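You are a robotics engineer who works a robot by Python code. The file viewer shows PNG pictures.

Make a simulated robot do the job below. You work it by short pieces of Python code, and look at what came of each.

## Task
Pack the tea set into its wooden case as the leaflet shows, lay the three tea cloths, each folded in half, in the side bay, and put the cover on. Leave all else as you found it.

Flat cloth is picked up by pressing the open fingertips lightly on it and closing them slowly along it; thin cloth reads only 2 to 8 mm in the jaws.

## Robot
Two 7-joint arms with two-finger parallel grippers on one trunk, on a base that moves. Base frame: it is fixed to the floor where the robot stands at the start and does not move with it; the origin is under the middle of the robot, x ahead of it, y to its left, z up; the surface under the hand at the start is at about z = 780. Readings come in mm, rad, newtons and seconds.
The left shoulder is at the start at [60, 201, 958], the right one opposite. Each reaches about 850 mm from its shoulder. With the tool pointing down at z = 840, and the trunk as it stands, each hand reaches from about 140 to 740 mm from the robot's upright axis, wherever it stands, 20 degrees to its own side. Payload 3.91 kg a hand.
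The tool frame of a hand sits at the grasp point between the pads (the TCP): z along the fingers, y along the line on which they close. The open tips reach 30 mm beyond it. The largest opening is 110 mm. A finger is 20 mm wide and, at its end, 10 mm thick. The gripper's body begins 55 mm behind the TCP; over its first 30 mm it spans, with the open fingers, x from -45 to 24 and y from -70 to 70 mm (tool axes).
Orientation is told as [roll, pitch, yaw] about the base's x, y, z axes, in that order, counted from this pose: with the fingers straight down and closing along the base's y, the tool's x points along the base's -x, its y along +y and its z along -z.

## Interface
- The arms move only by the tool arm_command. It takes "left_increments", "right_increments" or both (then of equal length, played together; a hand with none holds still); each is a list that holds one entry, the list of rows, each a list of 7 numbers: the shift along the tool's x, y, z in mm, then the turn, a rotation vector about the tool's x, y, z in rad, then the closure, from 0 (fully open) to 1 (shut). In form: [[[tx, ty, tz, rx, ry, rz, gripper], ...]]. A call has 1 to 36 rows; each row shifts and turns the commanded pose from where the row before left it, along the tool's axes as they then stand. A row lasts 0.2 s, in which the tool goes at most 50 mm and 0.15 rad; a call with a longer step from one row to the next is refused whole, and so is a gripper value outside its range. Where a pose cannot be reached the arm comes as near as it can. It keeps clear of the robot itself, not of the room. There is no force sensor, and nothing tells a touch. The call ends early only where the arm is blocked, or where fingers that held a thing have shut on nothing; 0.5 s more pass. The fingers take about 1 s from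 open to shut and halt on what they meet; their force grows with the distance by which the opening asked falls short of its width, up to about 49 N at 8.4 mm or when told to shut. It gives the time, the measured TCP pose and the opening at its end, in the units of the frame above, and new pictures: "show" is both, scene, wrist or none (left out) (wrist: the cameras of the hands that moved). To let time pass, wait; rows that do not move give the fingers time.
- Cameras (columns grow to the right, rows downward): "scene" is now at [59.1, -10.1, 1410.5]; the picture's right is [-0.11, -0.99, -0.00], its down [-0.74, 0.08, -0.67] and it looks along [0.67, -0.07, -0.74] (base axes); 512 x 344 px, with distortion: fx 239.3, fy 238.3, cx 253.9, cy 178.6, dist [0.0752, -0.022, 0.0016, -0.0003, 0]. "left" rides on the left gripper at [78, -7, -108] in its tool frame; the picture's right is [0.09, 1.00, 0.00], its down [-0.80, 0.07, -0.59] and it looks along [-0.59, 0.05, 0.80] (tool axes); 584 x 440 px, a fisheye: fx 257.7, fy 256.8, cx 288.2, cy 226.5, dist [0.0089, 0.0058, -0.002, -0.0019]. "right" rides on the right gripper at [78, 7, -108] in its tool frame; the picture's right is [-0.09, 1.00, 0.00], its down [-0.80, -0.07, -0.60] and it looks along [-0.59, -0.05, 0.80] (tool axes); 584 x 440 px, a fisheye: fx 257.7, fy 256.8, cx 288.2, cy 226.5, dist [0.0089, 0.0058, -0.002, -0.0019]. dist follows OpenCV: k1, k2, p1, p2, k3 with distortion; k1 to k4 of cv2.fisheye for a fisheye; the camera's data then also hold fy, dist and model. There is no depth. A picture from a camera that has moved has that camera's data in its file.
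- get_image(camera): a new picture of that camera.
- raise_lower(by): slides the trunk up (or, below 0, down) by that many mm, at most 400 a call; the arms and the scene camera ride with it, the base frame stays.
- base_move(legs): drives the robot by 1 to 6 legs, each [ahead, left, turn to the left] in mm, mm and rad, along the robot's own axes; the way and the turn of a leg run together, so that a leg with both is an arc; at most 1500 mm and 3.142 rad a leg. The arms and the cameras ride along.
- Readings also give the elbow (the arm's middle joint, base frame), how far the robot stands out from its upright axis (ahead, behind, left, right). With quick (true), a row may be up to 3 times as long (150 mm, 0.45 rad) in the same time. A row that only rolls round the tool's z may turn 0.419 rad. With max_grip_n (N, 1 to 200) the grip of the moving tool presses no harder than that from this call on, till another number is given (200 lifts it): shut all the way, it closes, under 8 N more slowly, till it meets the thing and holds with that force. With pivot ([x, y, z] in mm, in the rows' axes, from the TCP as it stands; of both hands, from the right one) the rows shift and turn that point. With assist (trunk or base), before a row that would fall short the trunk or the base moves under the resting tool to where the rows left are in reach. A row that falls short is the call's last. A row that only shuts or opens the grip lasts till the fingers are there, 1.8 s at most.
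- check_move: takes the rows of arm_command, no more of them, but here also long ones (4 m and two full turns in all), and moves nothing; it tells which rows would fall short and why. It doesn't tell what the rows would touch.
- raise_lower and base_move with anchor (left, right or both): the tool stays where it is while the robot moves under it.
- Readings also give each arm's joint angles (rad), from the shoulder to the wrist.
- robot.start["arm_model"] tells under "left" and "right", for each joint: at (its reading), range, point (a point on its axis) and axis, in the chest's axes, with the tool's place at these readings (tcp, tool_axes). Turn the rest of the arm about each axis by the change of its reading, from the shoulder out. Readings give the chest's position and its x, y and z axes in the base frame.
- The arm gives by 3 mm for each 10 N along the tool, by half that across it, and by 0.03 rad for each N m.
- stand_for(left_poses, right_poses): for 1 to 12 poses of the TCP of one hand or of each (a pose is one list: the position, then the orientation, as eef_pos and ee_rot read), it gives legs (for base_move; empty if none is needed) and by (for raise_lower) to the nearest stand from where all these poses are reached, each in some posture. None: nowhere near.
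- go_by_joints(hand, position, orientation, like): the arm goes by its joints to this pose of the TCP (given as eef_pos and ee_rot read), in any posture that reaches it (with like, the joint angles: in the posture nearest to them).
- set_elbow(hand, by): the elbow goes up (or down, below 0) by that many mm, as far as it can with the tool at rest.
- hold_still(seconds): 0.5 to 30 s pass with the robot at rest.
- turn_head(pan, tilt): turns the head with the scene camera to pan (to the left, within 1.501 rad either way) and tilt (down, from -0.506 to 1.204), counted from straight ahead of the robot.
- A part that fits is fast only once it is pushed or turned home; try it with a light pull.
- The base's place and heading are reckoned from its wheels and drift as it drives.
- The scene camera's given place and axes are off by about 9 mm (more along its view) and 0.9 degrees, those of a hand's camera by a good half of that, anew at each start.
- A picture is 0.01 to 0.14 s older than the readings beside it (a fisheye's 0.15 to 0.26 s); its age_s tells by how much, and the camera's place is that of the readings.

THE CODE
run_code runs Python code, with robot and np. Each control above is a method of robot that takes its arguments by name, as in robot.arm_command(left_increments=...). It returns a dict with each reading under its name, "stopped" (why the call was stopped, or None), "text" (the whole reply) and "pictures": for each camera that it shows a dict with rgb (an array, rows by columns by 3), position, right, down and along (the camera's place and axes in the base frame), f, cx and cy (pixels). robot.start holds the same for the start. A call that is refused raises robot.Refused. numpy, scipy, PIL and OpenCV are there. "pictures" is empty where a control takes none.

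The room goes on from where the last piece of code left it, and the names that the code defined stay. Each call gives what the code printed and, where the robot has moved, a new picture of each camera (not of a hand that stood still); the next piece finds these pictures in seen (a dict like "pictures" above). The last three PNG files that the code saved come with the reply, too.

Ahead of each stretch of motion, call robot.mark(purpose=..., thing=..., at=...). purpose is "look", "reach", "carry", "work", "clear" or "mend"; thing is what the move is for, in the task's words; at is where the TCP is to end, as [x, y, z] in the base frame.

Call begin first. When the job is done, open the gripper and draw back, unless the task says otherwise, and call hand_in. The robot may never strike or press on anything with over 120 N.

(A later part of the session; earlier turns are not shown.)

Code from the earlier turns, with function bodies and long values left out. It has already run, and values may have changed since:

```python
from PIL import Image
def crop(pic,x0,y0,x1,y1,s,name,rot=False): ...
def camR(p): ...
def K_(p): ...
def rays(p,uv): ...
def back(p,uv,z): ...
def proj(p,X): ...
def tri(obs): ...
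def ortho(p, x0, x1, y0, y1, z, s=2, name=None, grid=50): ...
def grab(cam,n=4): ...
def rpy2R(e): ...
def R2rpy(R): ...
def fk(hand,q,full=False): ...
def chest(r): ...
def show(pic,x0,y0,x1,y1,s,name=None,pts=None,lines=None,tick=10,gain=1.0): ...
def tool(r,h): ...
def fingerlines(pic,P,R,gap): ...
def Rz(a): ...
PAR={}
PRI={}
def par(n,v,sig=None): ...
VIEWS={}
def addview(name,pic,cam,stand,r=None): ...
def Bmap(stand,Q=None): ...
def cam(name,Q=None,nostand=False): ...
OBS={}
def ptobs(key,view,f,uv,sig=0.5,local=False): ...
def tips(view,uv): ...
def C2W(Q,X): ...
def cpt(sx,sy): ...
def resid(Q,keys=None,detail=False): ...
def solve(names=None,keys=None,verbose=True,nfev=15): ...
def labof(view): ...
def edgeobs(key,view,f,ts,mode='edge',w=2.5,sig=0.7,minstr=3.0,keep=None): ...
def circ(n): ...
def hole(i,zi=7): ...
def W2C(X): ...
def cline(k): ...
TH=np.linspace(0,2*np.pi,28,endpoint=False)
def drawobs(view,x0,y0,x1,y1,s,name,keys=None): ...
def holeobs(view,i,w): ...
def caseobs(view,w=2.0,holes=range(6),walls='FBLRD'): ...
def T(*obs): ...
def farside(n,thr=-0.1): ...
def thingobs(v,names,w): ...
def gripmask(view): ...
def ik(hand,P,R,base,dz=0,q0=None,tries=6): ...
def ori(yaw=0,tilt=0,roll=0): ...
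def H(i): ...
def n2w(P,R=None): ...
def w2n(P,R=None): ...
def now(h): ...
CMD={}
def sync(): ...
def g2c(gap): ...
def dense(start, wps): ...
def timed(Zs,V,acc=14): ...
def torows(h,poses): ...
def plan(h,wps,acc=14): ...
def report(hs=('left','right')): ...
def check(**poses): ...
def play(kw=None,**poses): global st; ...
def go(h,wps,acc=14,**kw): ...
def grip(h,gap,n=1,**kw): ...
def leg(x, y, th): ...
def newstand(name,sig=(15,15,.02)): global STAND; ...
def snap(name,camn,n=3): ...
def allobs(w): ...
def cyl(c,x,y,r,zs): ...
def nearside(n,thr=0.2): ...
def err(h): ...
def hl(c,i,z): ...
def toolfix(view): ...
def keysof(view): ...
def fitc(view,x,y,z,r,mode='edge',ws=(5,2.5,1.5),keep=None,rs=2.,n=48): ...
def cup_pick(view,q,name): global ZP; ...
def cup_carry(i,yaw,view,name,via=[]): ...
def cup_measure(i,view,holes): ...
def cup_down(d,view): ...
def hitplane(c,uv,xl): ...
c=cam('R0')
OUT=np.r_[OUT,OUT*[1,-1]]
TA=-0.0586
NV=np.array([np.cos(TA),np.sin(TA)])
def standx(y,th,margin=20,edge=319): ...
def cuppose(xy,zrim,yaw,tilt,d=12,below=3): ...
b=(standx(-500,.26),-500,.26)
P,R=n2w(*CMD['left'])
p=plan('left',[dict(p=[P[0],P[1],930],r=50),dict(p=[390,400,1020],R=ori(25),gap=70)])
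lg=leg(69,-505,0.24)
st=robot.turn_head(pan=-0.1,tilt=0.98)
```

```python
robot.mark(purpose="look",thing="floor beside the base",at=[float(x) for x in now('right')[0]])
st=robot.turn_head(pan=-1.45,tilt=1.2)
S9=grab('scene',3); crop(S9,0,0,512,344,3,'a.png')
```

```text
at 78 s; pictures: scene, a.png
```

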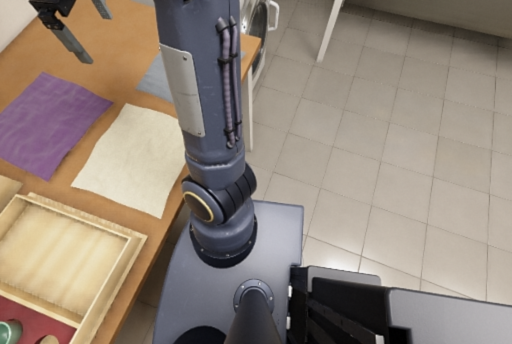

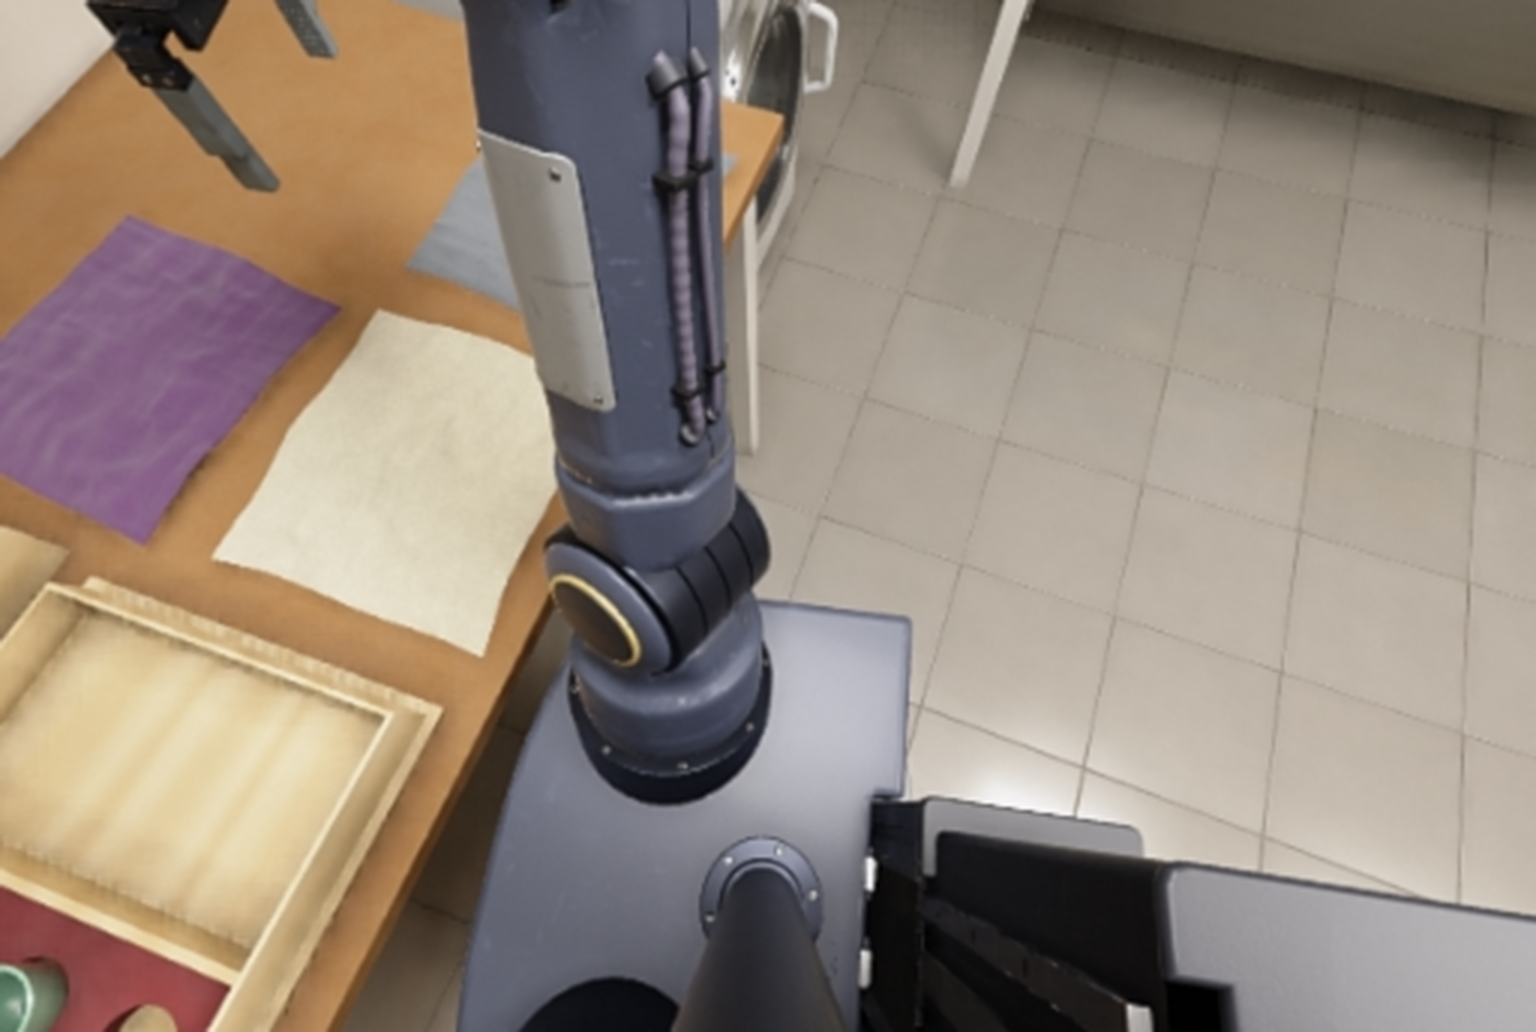

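```python
addview('S9',S9,'scene','B2')
for w in(5,3,2):
    for v in('S8','L22','R2'): caseobs(v,w,holes=[4,5],walls='FLRD' if v!='L22' else 'FL')
    caseobs('S9',w,holes=[],walls='FRD')
    solve(['B2'],[k for k in OBS if OBS[k]['view'] in('S8','L22','R2','S9')],verbose=(w==2))
a=ortho(cam('S9'),-500,700,-1400,100,0,s=0.6,grid=200); b=ortho(cam('S0'),-500,700,-1400,100,0,s=0.6,grid=200); c=ortho(cam('R0'),-500,700,-1400,100,0,s=0.6,grid=200); d=ortho(cam('S8'),-500,700,-1400,100,0,s=0.6,grid=200)
Image.fromarray(np.vstack([np.hstack([a,b]),np.hstack([c,d])])).save('a.png')
ortho(cam('S9'),-100,500,-900,-200,785,s=1.6,name='b.png',grid=50)
show(cam('R2'),330,0,584,130,5,'c.png',gain=1.5);
```

```text
cost 15.1 n 275
B2 [-0.1327 -5.9626 -0.0017] +- [0.46  0.742 0.002]
at 78 s; pictures: a.png, b.png, c.png
```

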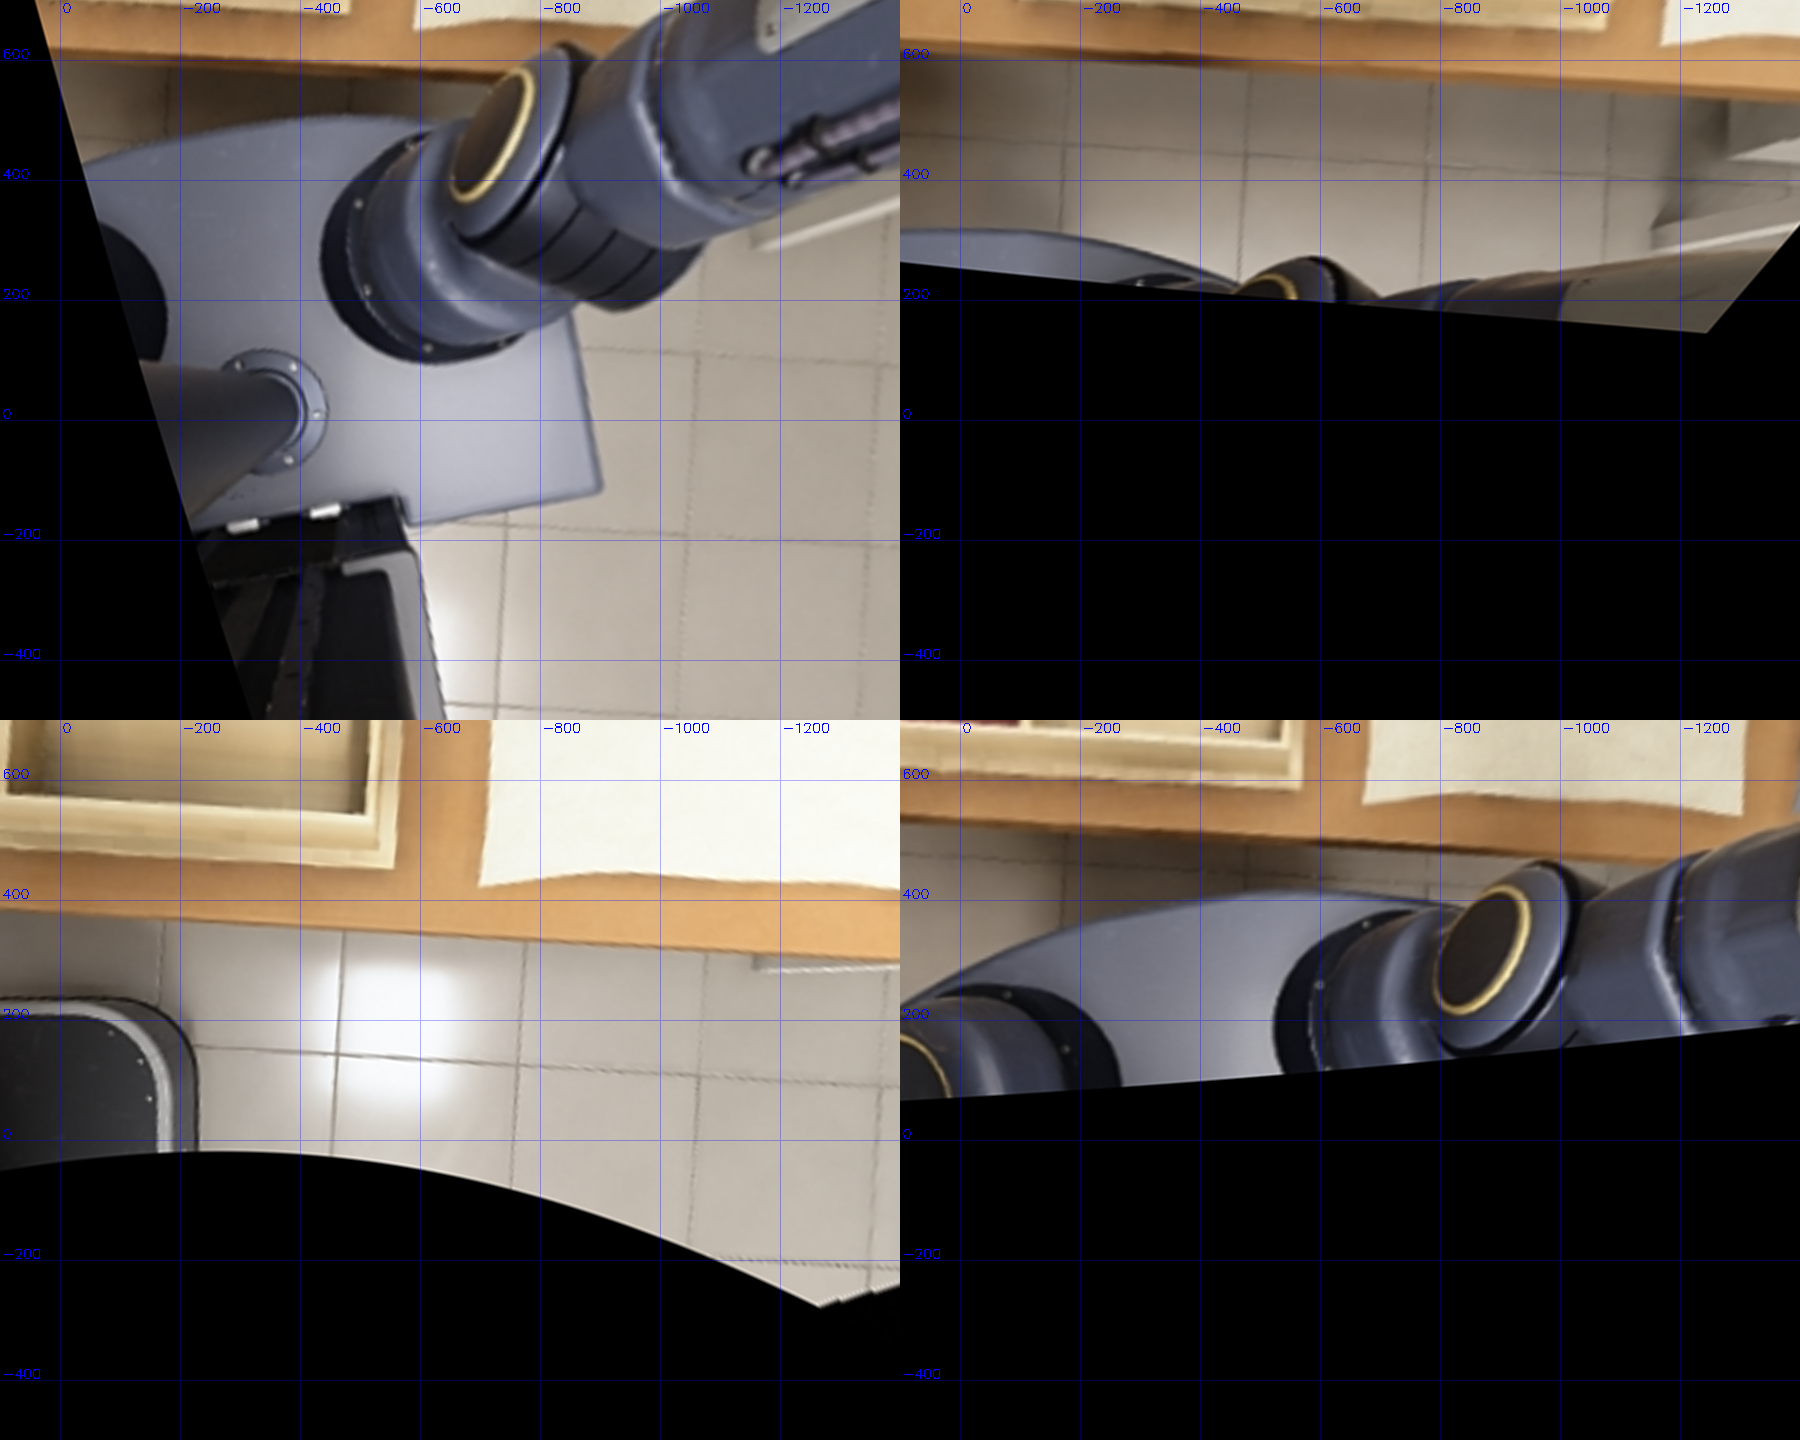

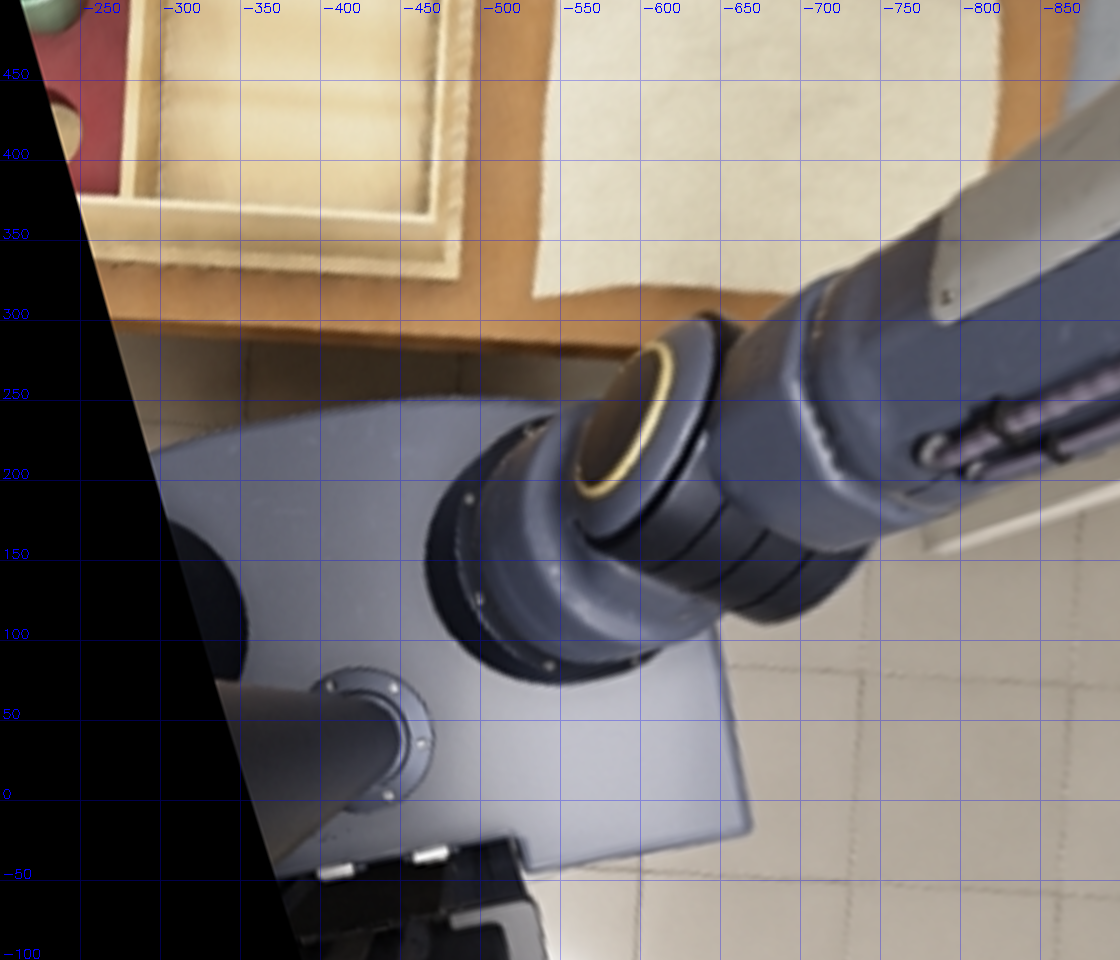

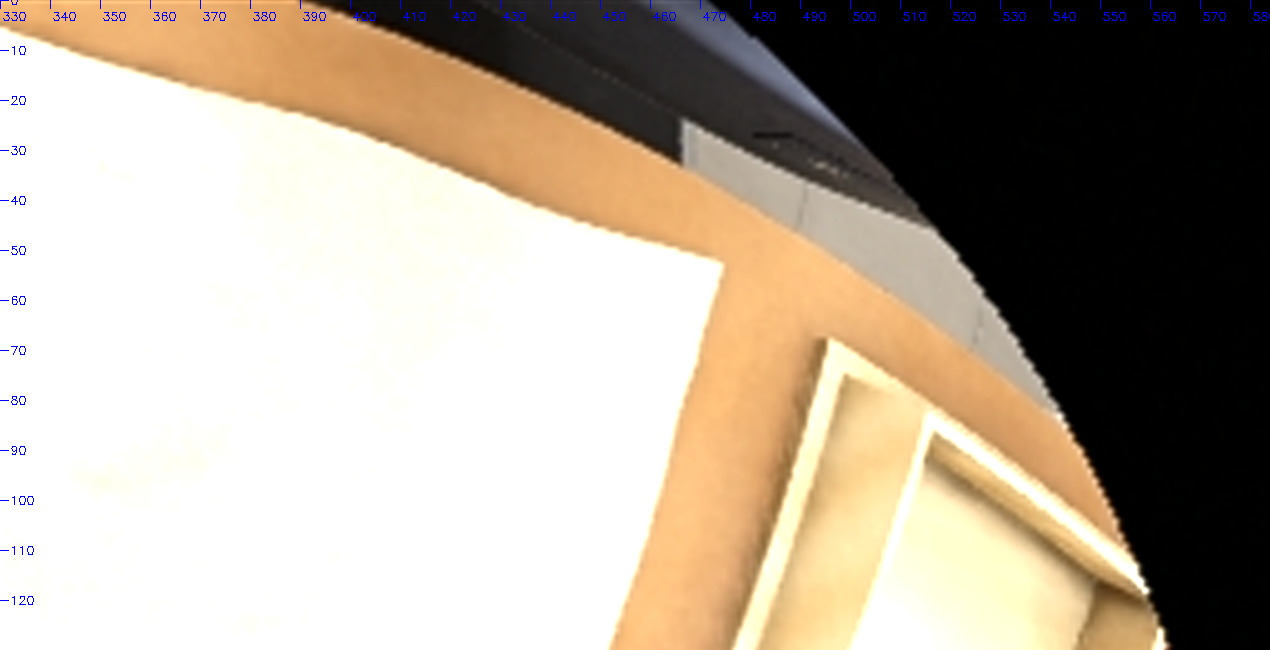

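```python
par('cupC',[941,-621,822.6,26.5],[1e3,1e3,.3,.3]); par('cupD',[941,-697,822.6,26.5],[1e3,1e3,.3,.3])
show(cam('S8'),305,70,365,110,18,'a.png',lines=cyl(cam('S8'),941,-621,28,[822.6])+cyl(cam('S8'),941,-697,28,[822.6]))
bw=n2w(np.array([*st['chest position'][:2],0.])); b=(bw[0]-1.3,bw[1],0.176-0.0017); print(b)
for tilt in(46,50,54):
    print(tilt,[ik('right',*cuppose(xy,823+dz,yaw,tilt),b,tries=2)[0] for xy,yaw,dz in(((941,-697),3,0),((941,-697),3,50),((941,-621),3,0),((941,-621),3,50))],ik('right',*cuppose((941,-697),823,3,tilt),b)[1])
for i in(4,5):
    for yaw in(15,30): print(i,yaw,ik('right',*cuppose(H(i),833,yaw,50),b))
for tilt in(48,52):
    P,R=cuppose((941,-697),823,3,tilt)
    p=plan('right',[dict(p=P+[-40,0,70],R=R,gap=66),dict(p=P+[0,0,40]),dict(p=P)]); check(right=p)
```

```text
(np.float64(66.36748354024898), np.float64(-419.9667341551765), 0.17429999999999998)
46 [np.float64(0.0), np.float64(0.0), np.float64(0.0), np.float64(0.0)] [ 0.32  1.19  0.06  0.52 -0.26  0.55 -0.19]
50 [np.float64(0.0), np.float64(0.0), np.float64(0.0), np.float64(0.0)] [ 0.33  1.15  0.06  0.63 -0.24  0.41 -0.2 ]
54 [np.float64(0.0), np.float64(0.0), np.float64(0.0), np.float64(0.0)] [ 0.34  1.13  0.06  0.72 -0.21  0.28 -0.23]
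4 15 (np.float64(0.0), array([-1.1 ,  1.08,  0.1 ,  1.65, -1.49,  0.96,  2.17]))
4 30 (np.float64(0.0), array([-1.28,  1.02, -0.22,  1.8 , -1.62,  0.54,  2.23]))
5 15 (np.float64(0.0), array([-0.74,  0.97,  0.48,  2.04, -1.79,  1.22,  2.36]))
5 30 (np.float64(0.0), array([-0.64,  0.9 ,  0.48,  2.16, -2.02,  1.05,  2.29]))
check: 15 rows; every row is in reach
check: 15 rows; every row is in reach
at 78 s; pictures: scene, a.png
```

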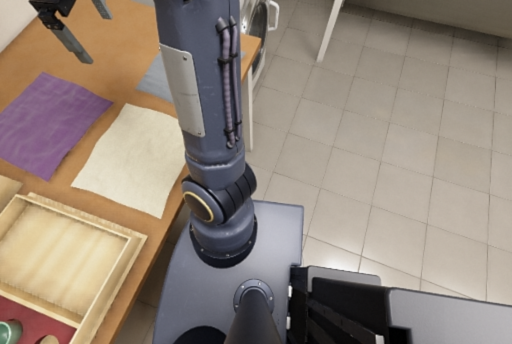

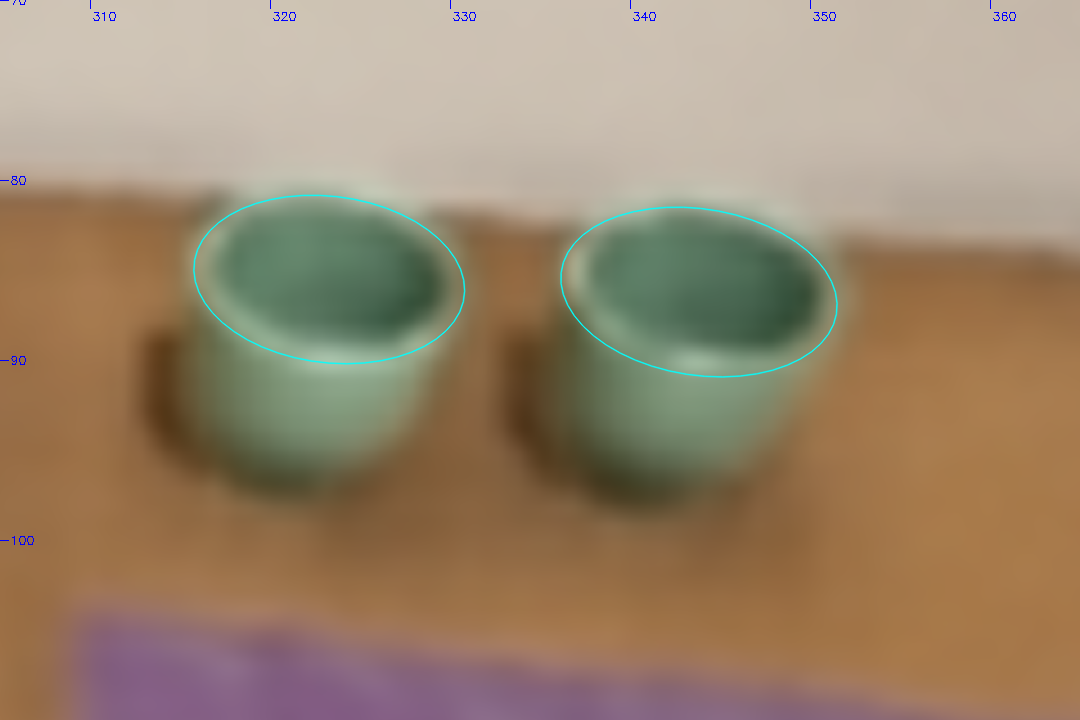

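```python
TILT=48
PD,RD=cuppose((945,-699),823,4,TILT)
P4,R4=cuppose(H(4),833,25,TILT); P5,R5=cuppose(H(5),833,25,TILT)
for Pq,Rq in((P4,R4),(P5,R5)):
    p=plan('right',[dict(p=PD+[-40,0,70],R=RD,gap=66),dict(p=PD+[0,0,10],r=1),dict(p=PD+[-60,0,100]),dict(p=[600,-600,960],R=ori(15,TILT)),dict(p=[460,-350,930],R=Rq),dict(p=Pq+[0,0,70]),dict(p=Pq)]); check(right=p)
robot.mark(purpose="reach",thing="third cup",at=[float(x) for x in PD])
st=robot.turn_head(pan=-0.1,tilt=0.98)
go('right',[dict(p=PD+[-90,-5,90],R=RD,gap=65,r=70),dict(p=PD+[-22,-1.5,42])])
snap('R3','right'); c5=cam('R3')
show(c5,180,100,460,290,5,'b.png',lines=cyl(c5,945,-699,26.5,[822.6])+cyl(c5,944,-622,26.5,[822.6]));
```

```text
check: 36 rows; every row is in reach
check: 34 rows; every row is in reach
right [ 910.2 -701.3  873.6] rpy [  0.1 -47.7   4. ] gap 67.0 err [ 0.5  0.1 -0.4] [0.001 0.005 0.002] q [ 0.33  1.02  0.09  0.73 -0.28  0.49 -0.19] elb [456.0, -700.0, 1092.0]
t 83.0 stopped None chest [68.9, -413.8, 958.4]
at 83 s; pictures: scene, right, b.png
```

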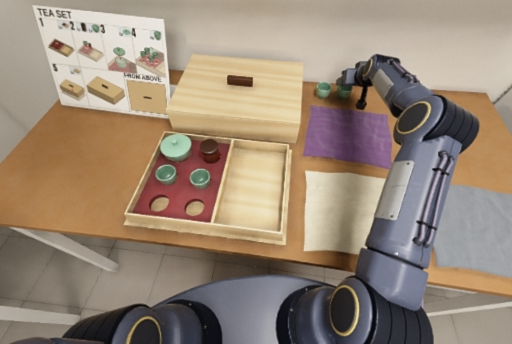

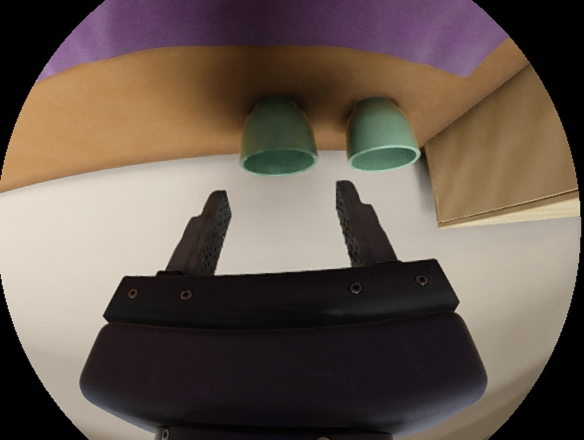

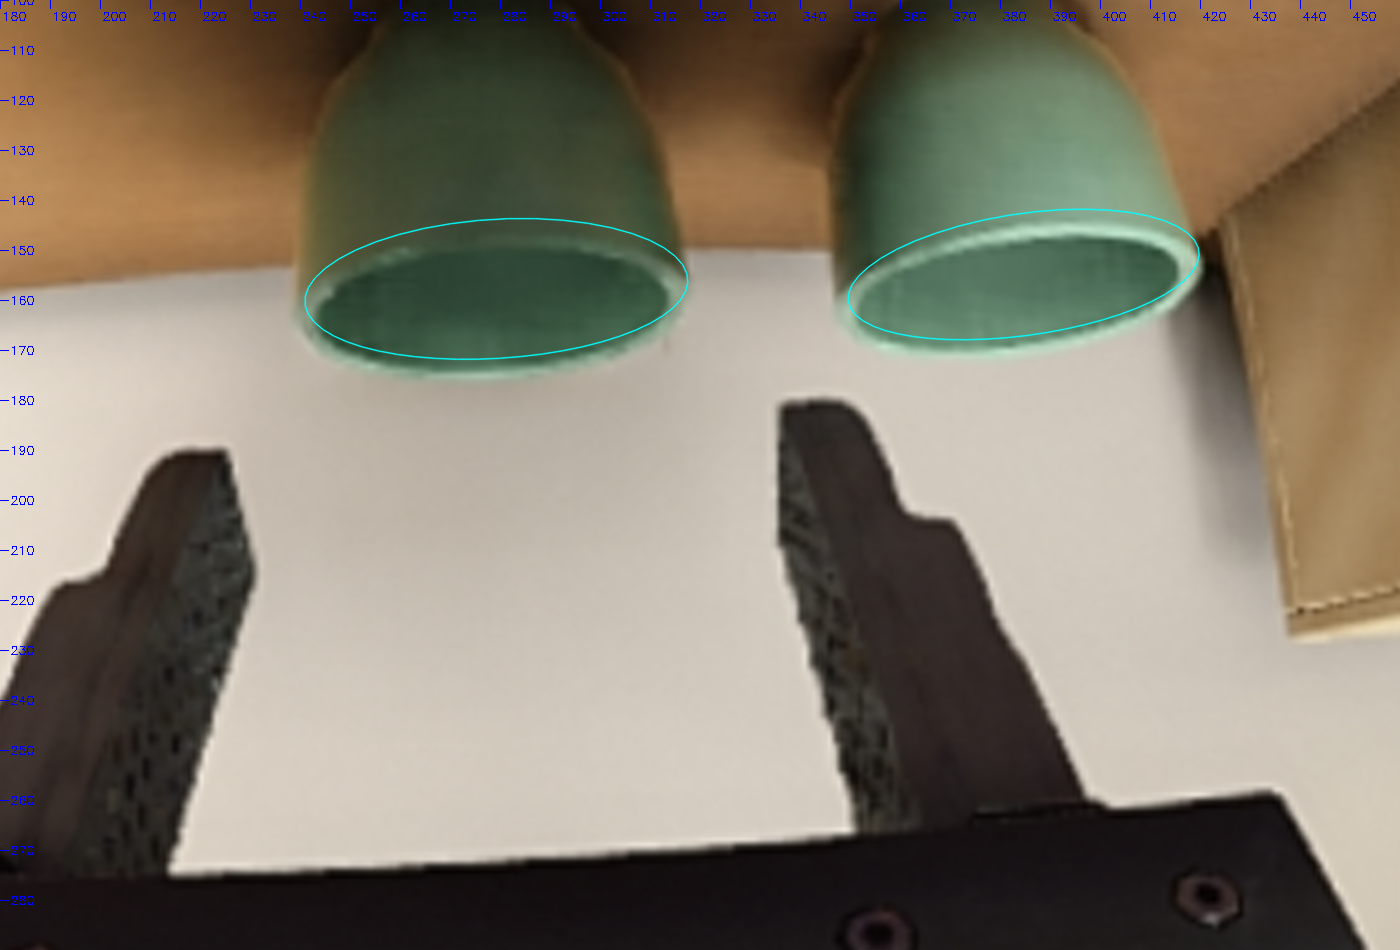

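```python
par('cupC',[944,-622,824.3,26.6],[1e3,1e3,3,.15]); par('cupD',[945,-699,824.3,26.6],[1e3,1e3,3,.15])
T48=np.linspace(0,2*np.pi,48,endpoint=False)
for w in(3,2):
    for n in('cupC','cupD'): edgeobs('R3'+n,'R3',circ(n),T48,'ridge',w,minstr=.7,sig=.7)
    solve(['cupC','cupD'],['R3cupC','R3cupD'],verbose=(w==2))
c5=cam('R3'); C,D=PAR['cupC'],PAR['cupD']
show(c5,220,85,440,190,7,'b.png',lines=cyl(c5,D[0],D[1],26.6,[D[2]])+cyl(c5,C[0],C[1],26.6,[C[2]])+cyl(c5,C[0],C[1],16,[C[2]-43])+cyl(c5,D[0],D[1],16,[D[2]-43]),gain=1.3)
print(back(cam('S8'),[(323.2,85.2),(343.9,85.7)],822.6))
```

```text
cost 22.0 n 103
cupC [ 948.  -621.2  823.8   26.6] +- [1.3 0.6 0.5 0.1]
cupD [ 950.8 -699.8  823.3   26.6] +- [1.3 0.2 0.5 0.1]
[[ 942.37391689 -620.95718719  822.6       ]
 [ 943.56726675 -697.76667263  822.6       ]]
at 83 s; pictures: b.png
```

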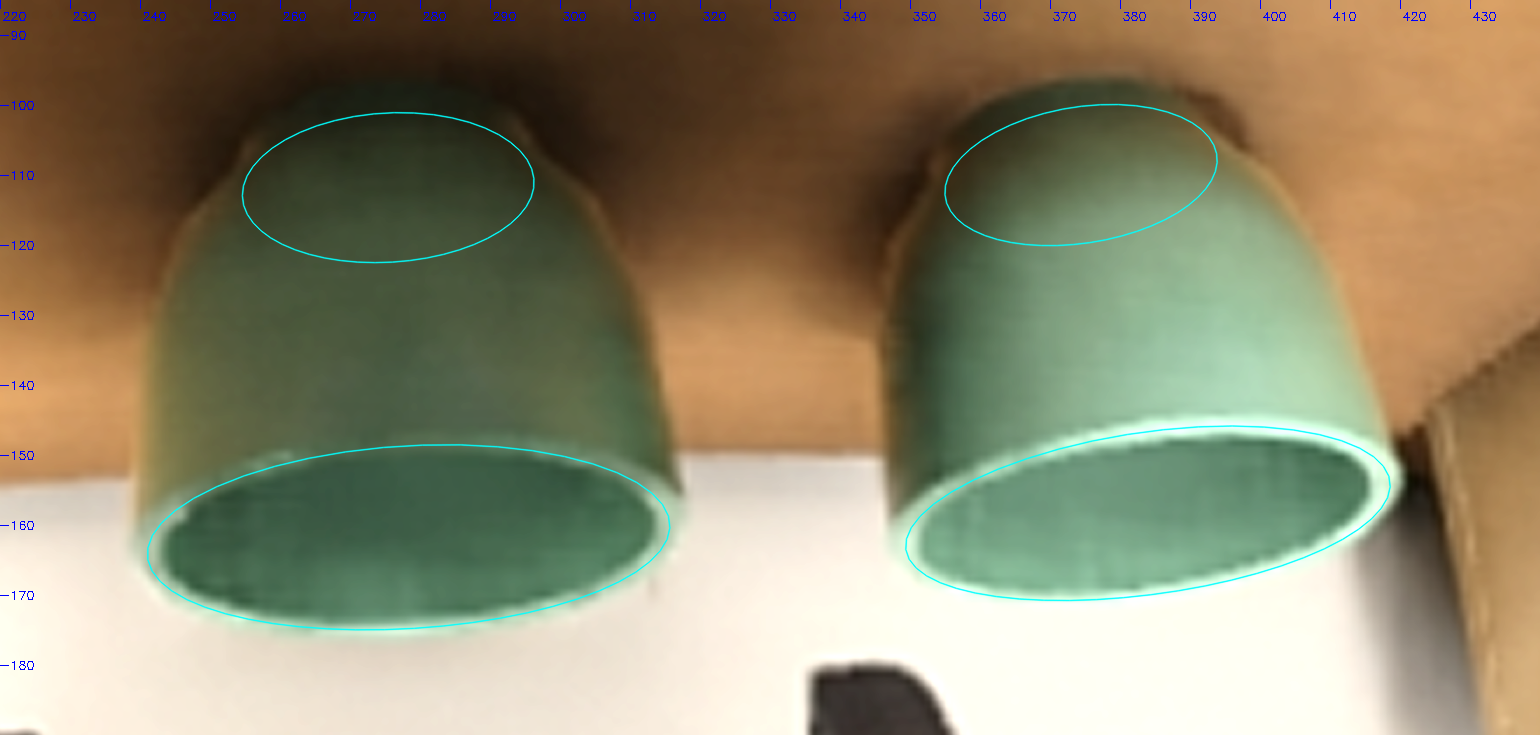

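```python
PD,RD=cuppose((949.5,-699.9),823.3,4,TILT); e=err('right')
p=plan('right',[dict(p=PD-e+[-4,-.3,18],v=16,r=10,gap=66),dict(p=PD-e,v=12)]); check(right=p); play(right=p)
snap('R4','right'); c5=cam('R4')
show(c5,180,100,460,290,5,'b.png',lines=cyl(c5,949.5,-699.9,26.5,[823.3])+cyl(c5,947,-621,26.5,[823.5]),gain=1.4);
```

```text
check: 5 rows; every row is in reach
right [ 935.  -700.7  833.7] rpy [  0.1 -48.1   4. ] gap 67.0 err [-0.6  0.3  0.9] [ 0.001 -0.002  0.002] q [ 0.34  1.19  0.12  0.51 -0.27  0.52 -0.24] elb [478.0, -690.0, 1040.0]
t 85.0 stopped None chest [68.8, -413.7, 958.4]
at 85 s; pictures: scene, right, b.png
```

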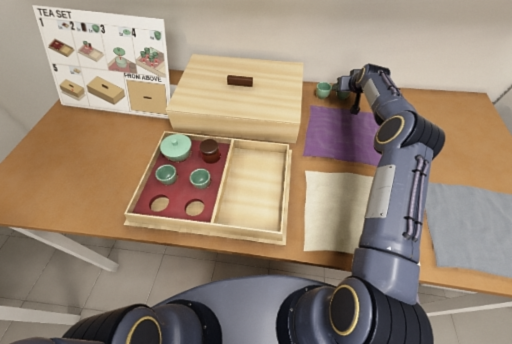

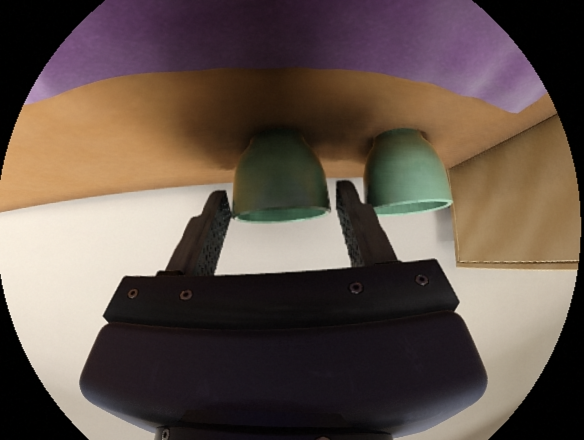

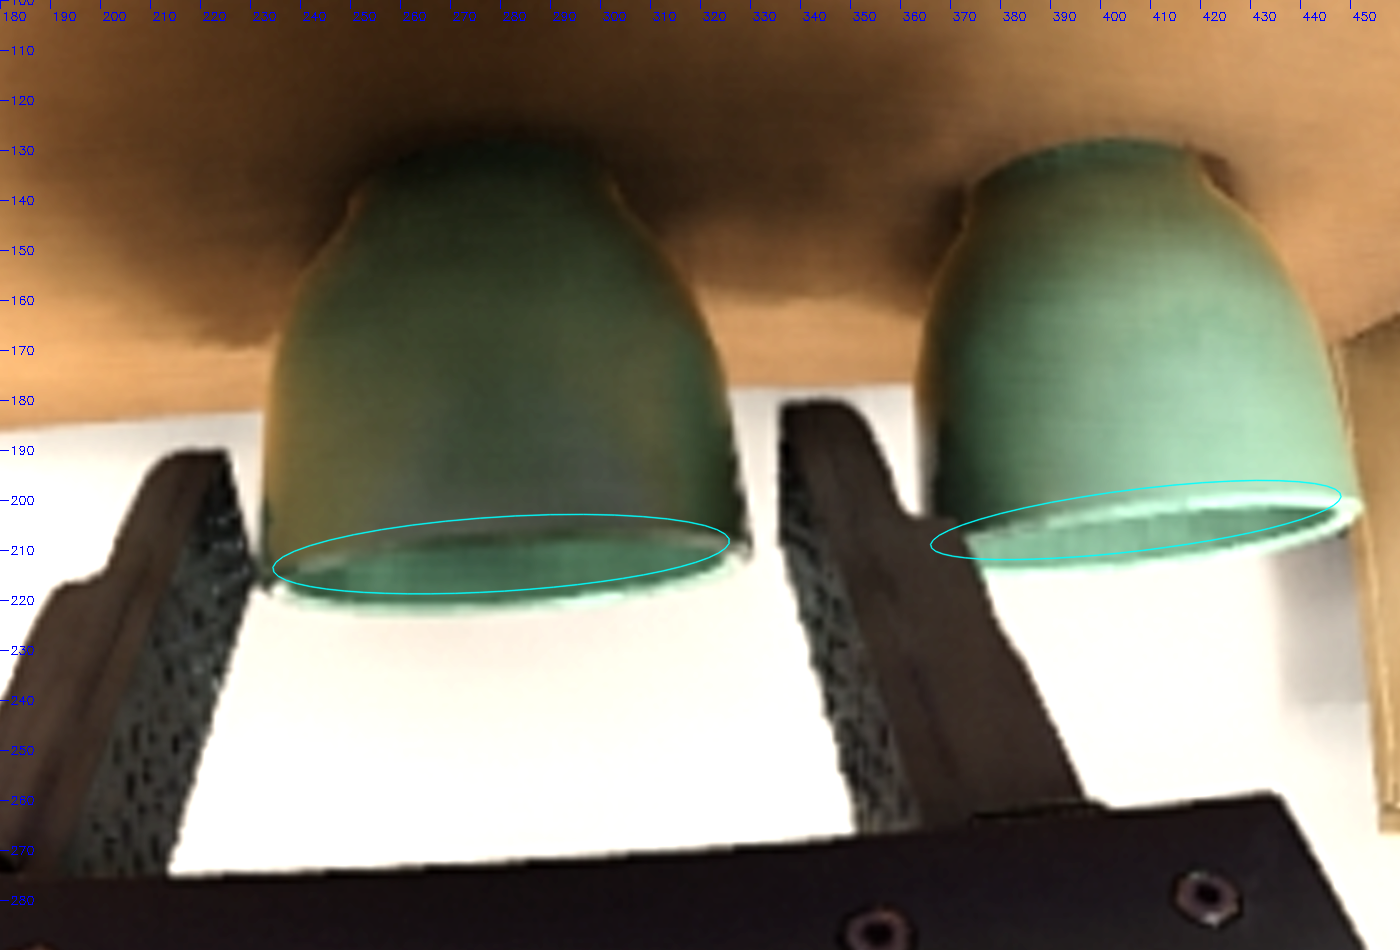

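```python
grip('right',0,max_grip_n=20)
assert 52<st['right_finger_gap']<60
snap('R5','right'); P,R=now('right'); ZP=P[2]
par('tmp',[949.5,-700,825.3,26.6],[2,1e3,3,.15])
for w in(3,2):
    edgeobs('tmp','R5',circ('tmp'),T48,'ridge',w,minstr=.7); solve(['tmp'],['tmp'],verbose=(w==2))
q=PAR.pop('tmp'); OBS.pop('tmp'); CO=R.T@(q[:3]-P); print('cup in tool',CO)
c5=cam('R5'); show(c5,200,110,380,250,6,'a.png',lines=cyl(c5,q[0],q[1],26.6,[q[2]]),gain=1.4)
Pc,Rc=n2w(*CMD['right'])
R4=ori(25,TILT); P4=np.r_[H(4),0]-R4@CO; P4[2]=ZP+9.8
robot.mark(purpose="carry",thing="third cup",at=[float(x) for x in P4])
p=plan('right',[dict(p=Pc+[-8,0,45],r=25),dict(p=Pc+[-200,0,110],r=100),dict(p=[560,-560,940],R=ori(15,TILT),r=100),dict(p=P4+[0,0,70],R=R4,r=25),dict(p=P4+[0,0,26],v=20)])
check(right=p); play(right=p)
snap('R6','right'); PRI['v_R6']=(np.zeros(6),np.array([1.5,1.5,1.5,.003,.003,.003]))
P,R=now('right'); L=P+R@CO; c5=cam('R6')
show(c5,100,0,500,290,3.8,'b.png',lines=cyl(c5,L[0],L[1],26.6,[L[2]])+sum([hl(c5,j,PAR['cdim'][7]) for j in range(2,6)],[]));
```

```text
right [ 935.2 -700.7  833.6] rpy [ -0.  -47.9   4.1] gap 54.4 err [-0.4  0.3  0.8] [-0.     0.002  0.001] q [ 0.34  1.2   0.12  0.5  -0.27  0.53 -0.24] elb [478.0, -689.0, 1039.0]
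t 86.4 stopped None chest [68.9, -413.7, 958.4]
cost 18.2 n 34
tmp [ 955.6 -700.3  824.2   26.4] +- [1.7 0.6 0.3 0.1]
cup in tool [-6.67993132 -1.08972222 21.41105217]
check: 25 rows; every row is in reach
right [ 393. -139.  871.] rpy [  0.1 -48.1  24.8] gap 54.4 err [-0.6  0.4  1.6] [ 0.002 -0.001 -0.002] q [-1.06  0.95  0.14  1.75 -1.53  0.85  2.04] elb [266.0, -423.0, 1225.0]
t 93.0 stopped None chest [67.7, -412.4, 958.2]
at 93 s; pictures: scene, right, a.png, b.png
```

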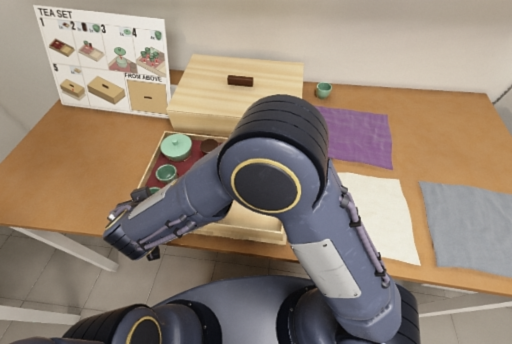

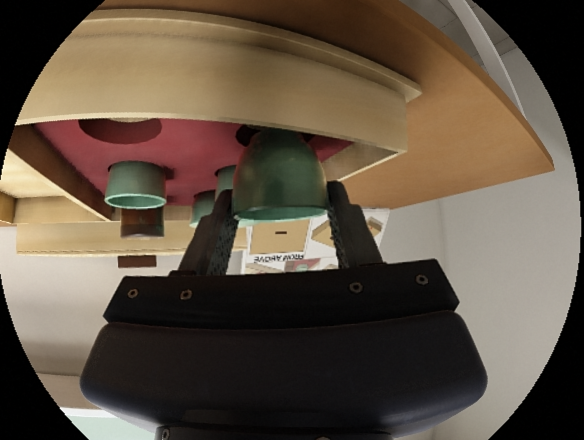

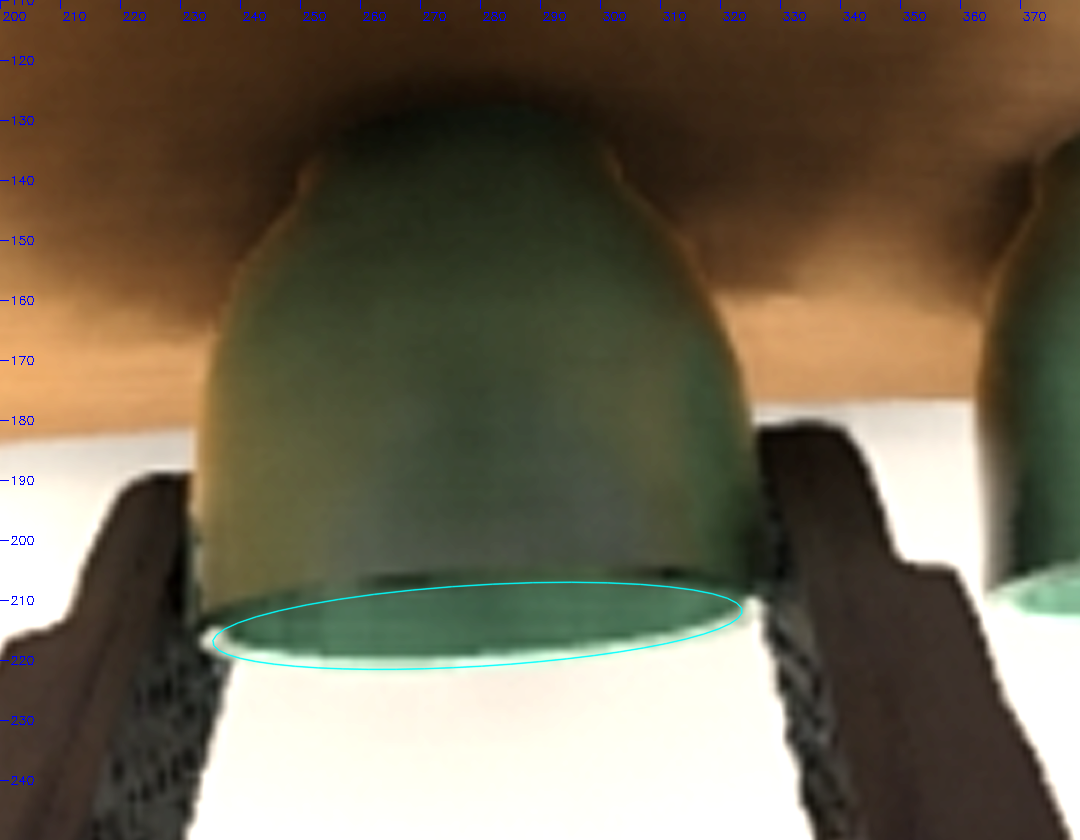

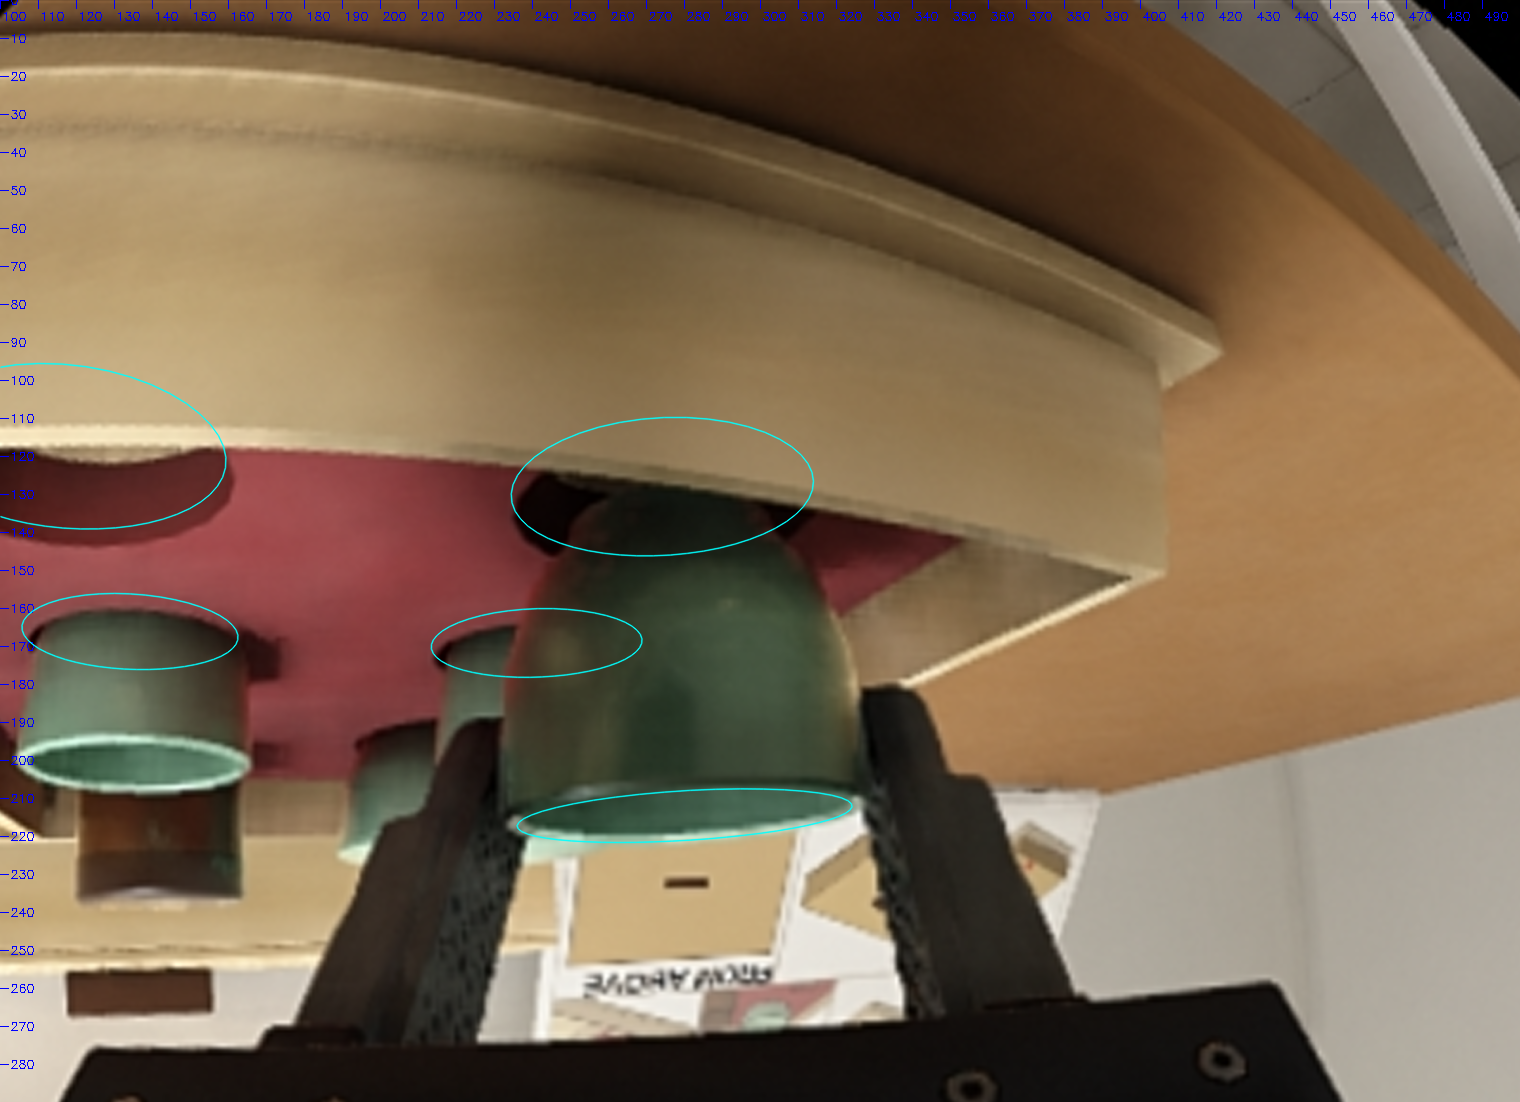

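```python
P5_,R5_=n2w(*VIEWS['R5']['tool']); CO=R5_.T@(np.array([949.8,-699.8,825.2])-P5_); print(CO)
PRI['v_R6']=(np.zeros(6),np.array([3,3,3,.01,.01,.01]))
par('cup3',[*H(3),832.4,26.5],[1,1,.7,.2])
def cedge(k,off,zi=2,zv=None):
    def f(Q,t):
        a,b=Q['cdim'][0]+off,Q['cdim'][1]+off; z=Q['cdim'][zi] if zv is None else zv; o=np.ones(len(t))
        X={'F':(-a*o,b*t,z*o),'B':(a*o,b*t,z*o),'L':(a*t,b*o,z*o),'R':(a*t,-b*o,z*o)}[k]
        return C2W(Q,np.stack(X,1))
    return f
ptobs('R6corner','R6',lambda Q:C2W(Q,[[-Q['cdim'][0]+2,Q['cdim'][1]-2,Q['cdim'][2]]]),(397.5,151.5),1.0)
ptobs('R6cup3','R6',lambda Q:Q['cup3'][None,:3],(135.3,201),.7)
solve(['v_R6'],keysof('R6'),verbose=False)
for w in(4,2.5):
    edgeobs('R6cup3r','R6',circ('cup3'),TH,'ridge',w,minstr=1)
    edgeobs('R6h5','R6',hole(5),T48,'-',w,minstr=1,keep=lambda uv,X,c:uv[:,1]>122)
    edgeobs('R6h4','R6',hole(4),T48,'-',w,minstr=1,keep=lambda uv,X,c:(uv[:,1]>126)&(uv[:,0]<246))
    edgeobs('R6F','R6',cedge('F',-2),np.linspace(-.5,.95,40),'ab',w,keep=lambda uv,X,c:((uv[:,0]>165)&(uv[:,0]<232))|((uv[:,0]>315)&(uv[:,0]<348))|((uv[:,0]<78)&(uv[:,0]>45)))
    edgeobs('R6L','R6',cline('L'),np.linspace(-.9,0,10),'ridge',w,keep=lambda uv,X,c:uv[:,0]>342)
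    edgeobs('R6D','R6',cline('D'),np.linspace(-.9,.3,12),'ridge',w,keep=lambda uv,X,c:uv[:,0]<100)
    solve(['v_R6','cup3'],keysof('R6'),verbose=(w==2.5))
print(PAR['v_R6']); Pf,Rf=toolfix('R6'); print('fix',Pf-now('right')[0]); L=Pf+Rf@CO; print('cup',L,'shift',H(4)-L[:2])
P,R=now('right'); print('uncorrected',H(4)-(P+R@CO)[:2])
drawobs('R6',20,80,430,240,3.7,'b.png')
```

```text
[-3.57937298 -0.19128228 16.49042853]
cost 11.9 n 100
cup3 [ 490.5 -235.9  832.5   26.6] +- [0.9 0.4 0.3 0.2]
[ 1.84215988 -1.55719317 -2.73824117  0.00375012 -0.01048343 -0.00017579]
fix [-2.96664232 -0.5821862  -1.75325573]
cup [ 403.49139293 -133.74909689  860.83974832] shift [9.11102191 1.95033964]
uncorrected [6.17395026 1.20919695]
at 93 s; pictures: b.png
```

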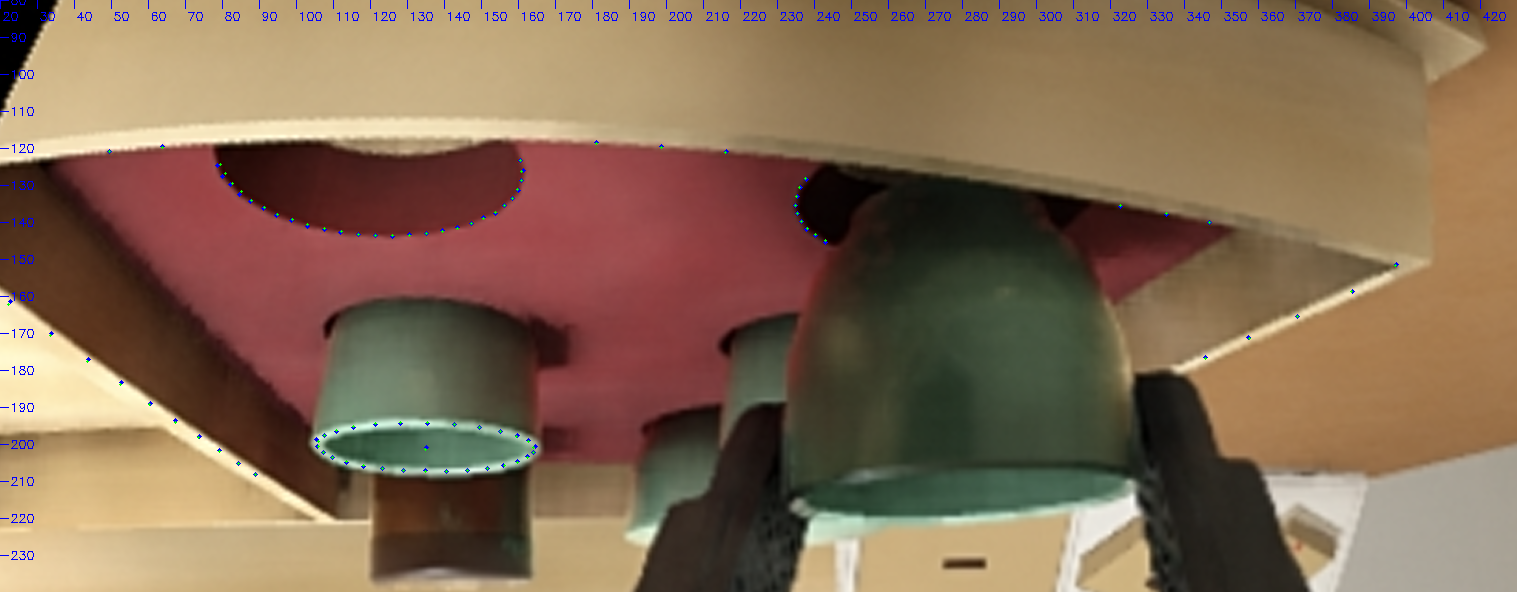

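```python
Pc,Rc=n2w(*CMD['right']); t=Pc[:2]+[8.8,1.9]
go('right',[dict(p=[t[0],t[1],864],v=9,r=4),dict(p=[t[0],t[1],840.3],v=7)])
snap('R7','right'); PAR['v_R7']=PAR['v_R6'].copy(); c5=cam('R7'); Pf,Rf=toolfix('R7'); L=Pf+Rf@CO; print(L,H(4))
show(c5,60,80,440,260,4,'b.png',lines=cyl(c5,*H(4),26.6,[832.4])+cyl(c5,*H(3),26.6,[832.4]),gain=1.3);
```

```text
right [ 402.3 -137.1  843.6] rpy [ -0.  -48.4  24.8] gap 54.4 err [-0.2  0.4  3.3] [ 0.003 -0.007 -0.003] q [-1.05  1.02  0.11  1.75 -1.61  0.82  2.13] elb [271.0, -406.0, 1212.0]
t 94.3 stopped None chest [67.7, -412.4, 958.3]
[ 412.75163721 -131.87870169  833.50098269] [ 412.60241484 -131.79875725]
at 94 s; pictures: scene, right, b.png
```

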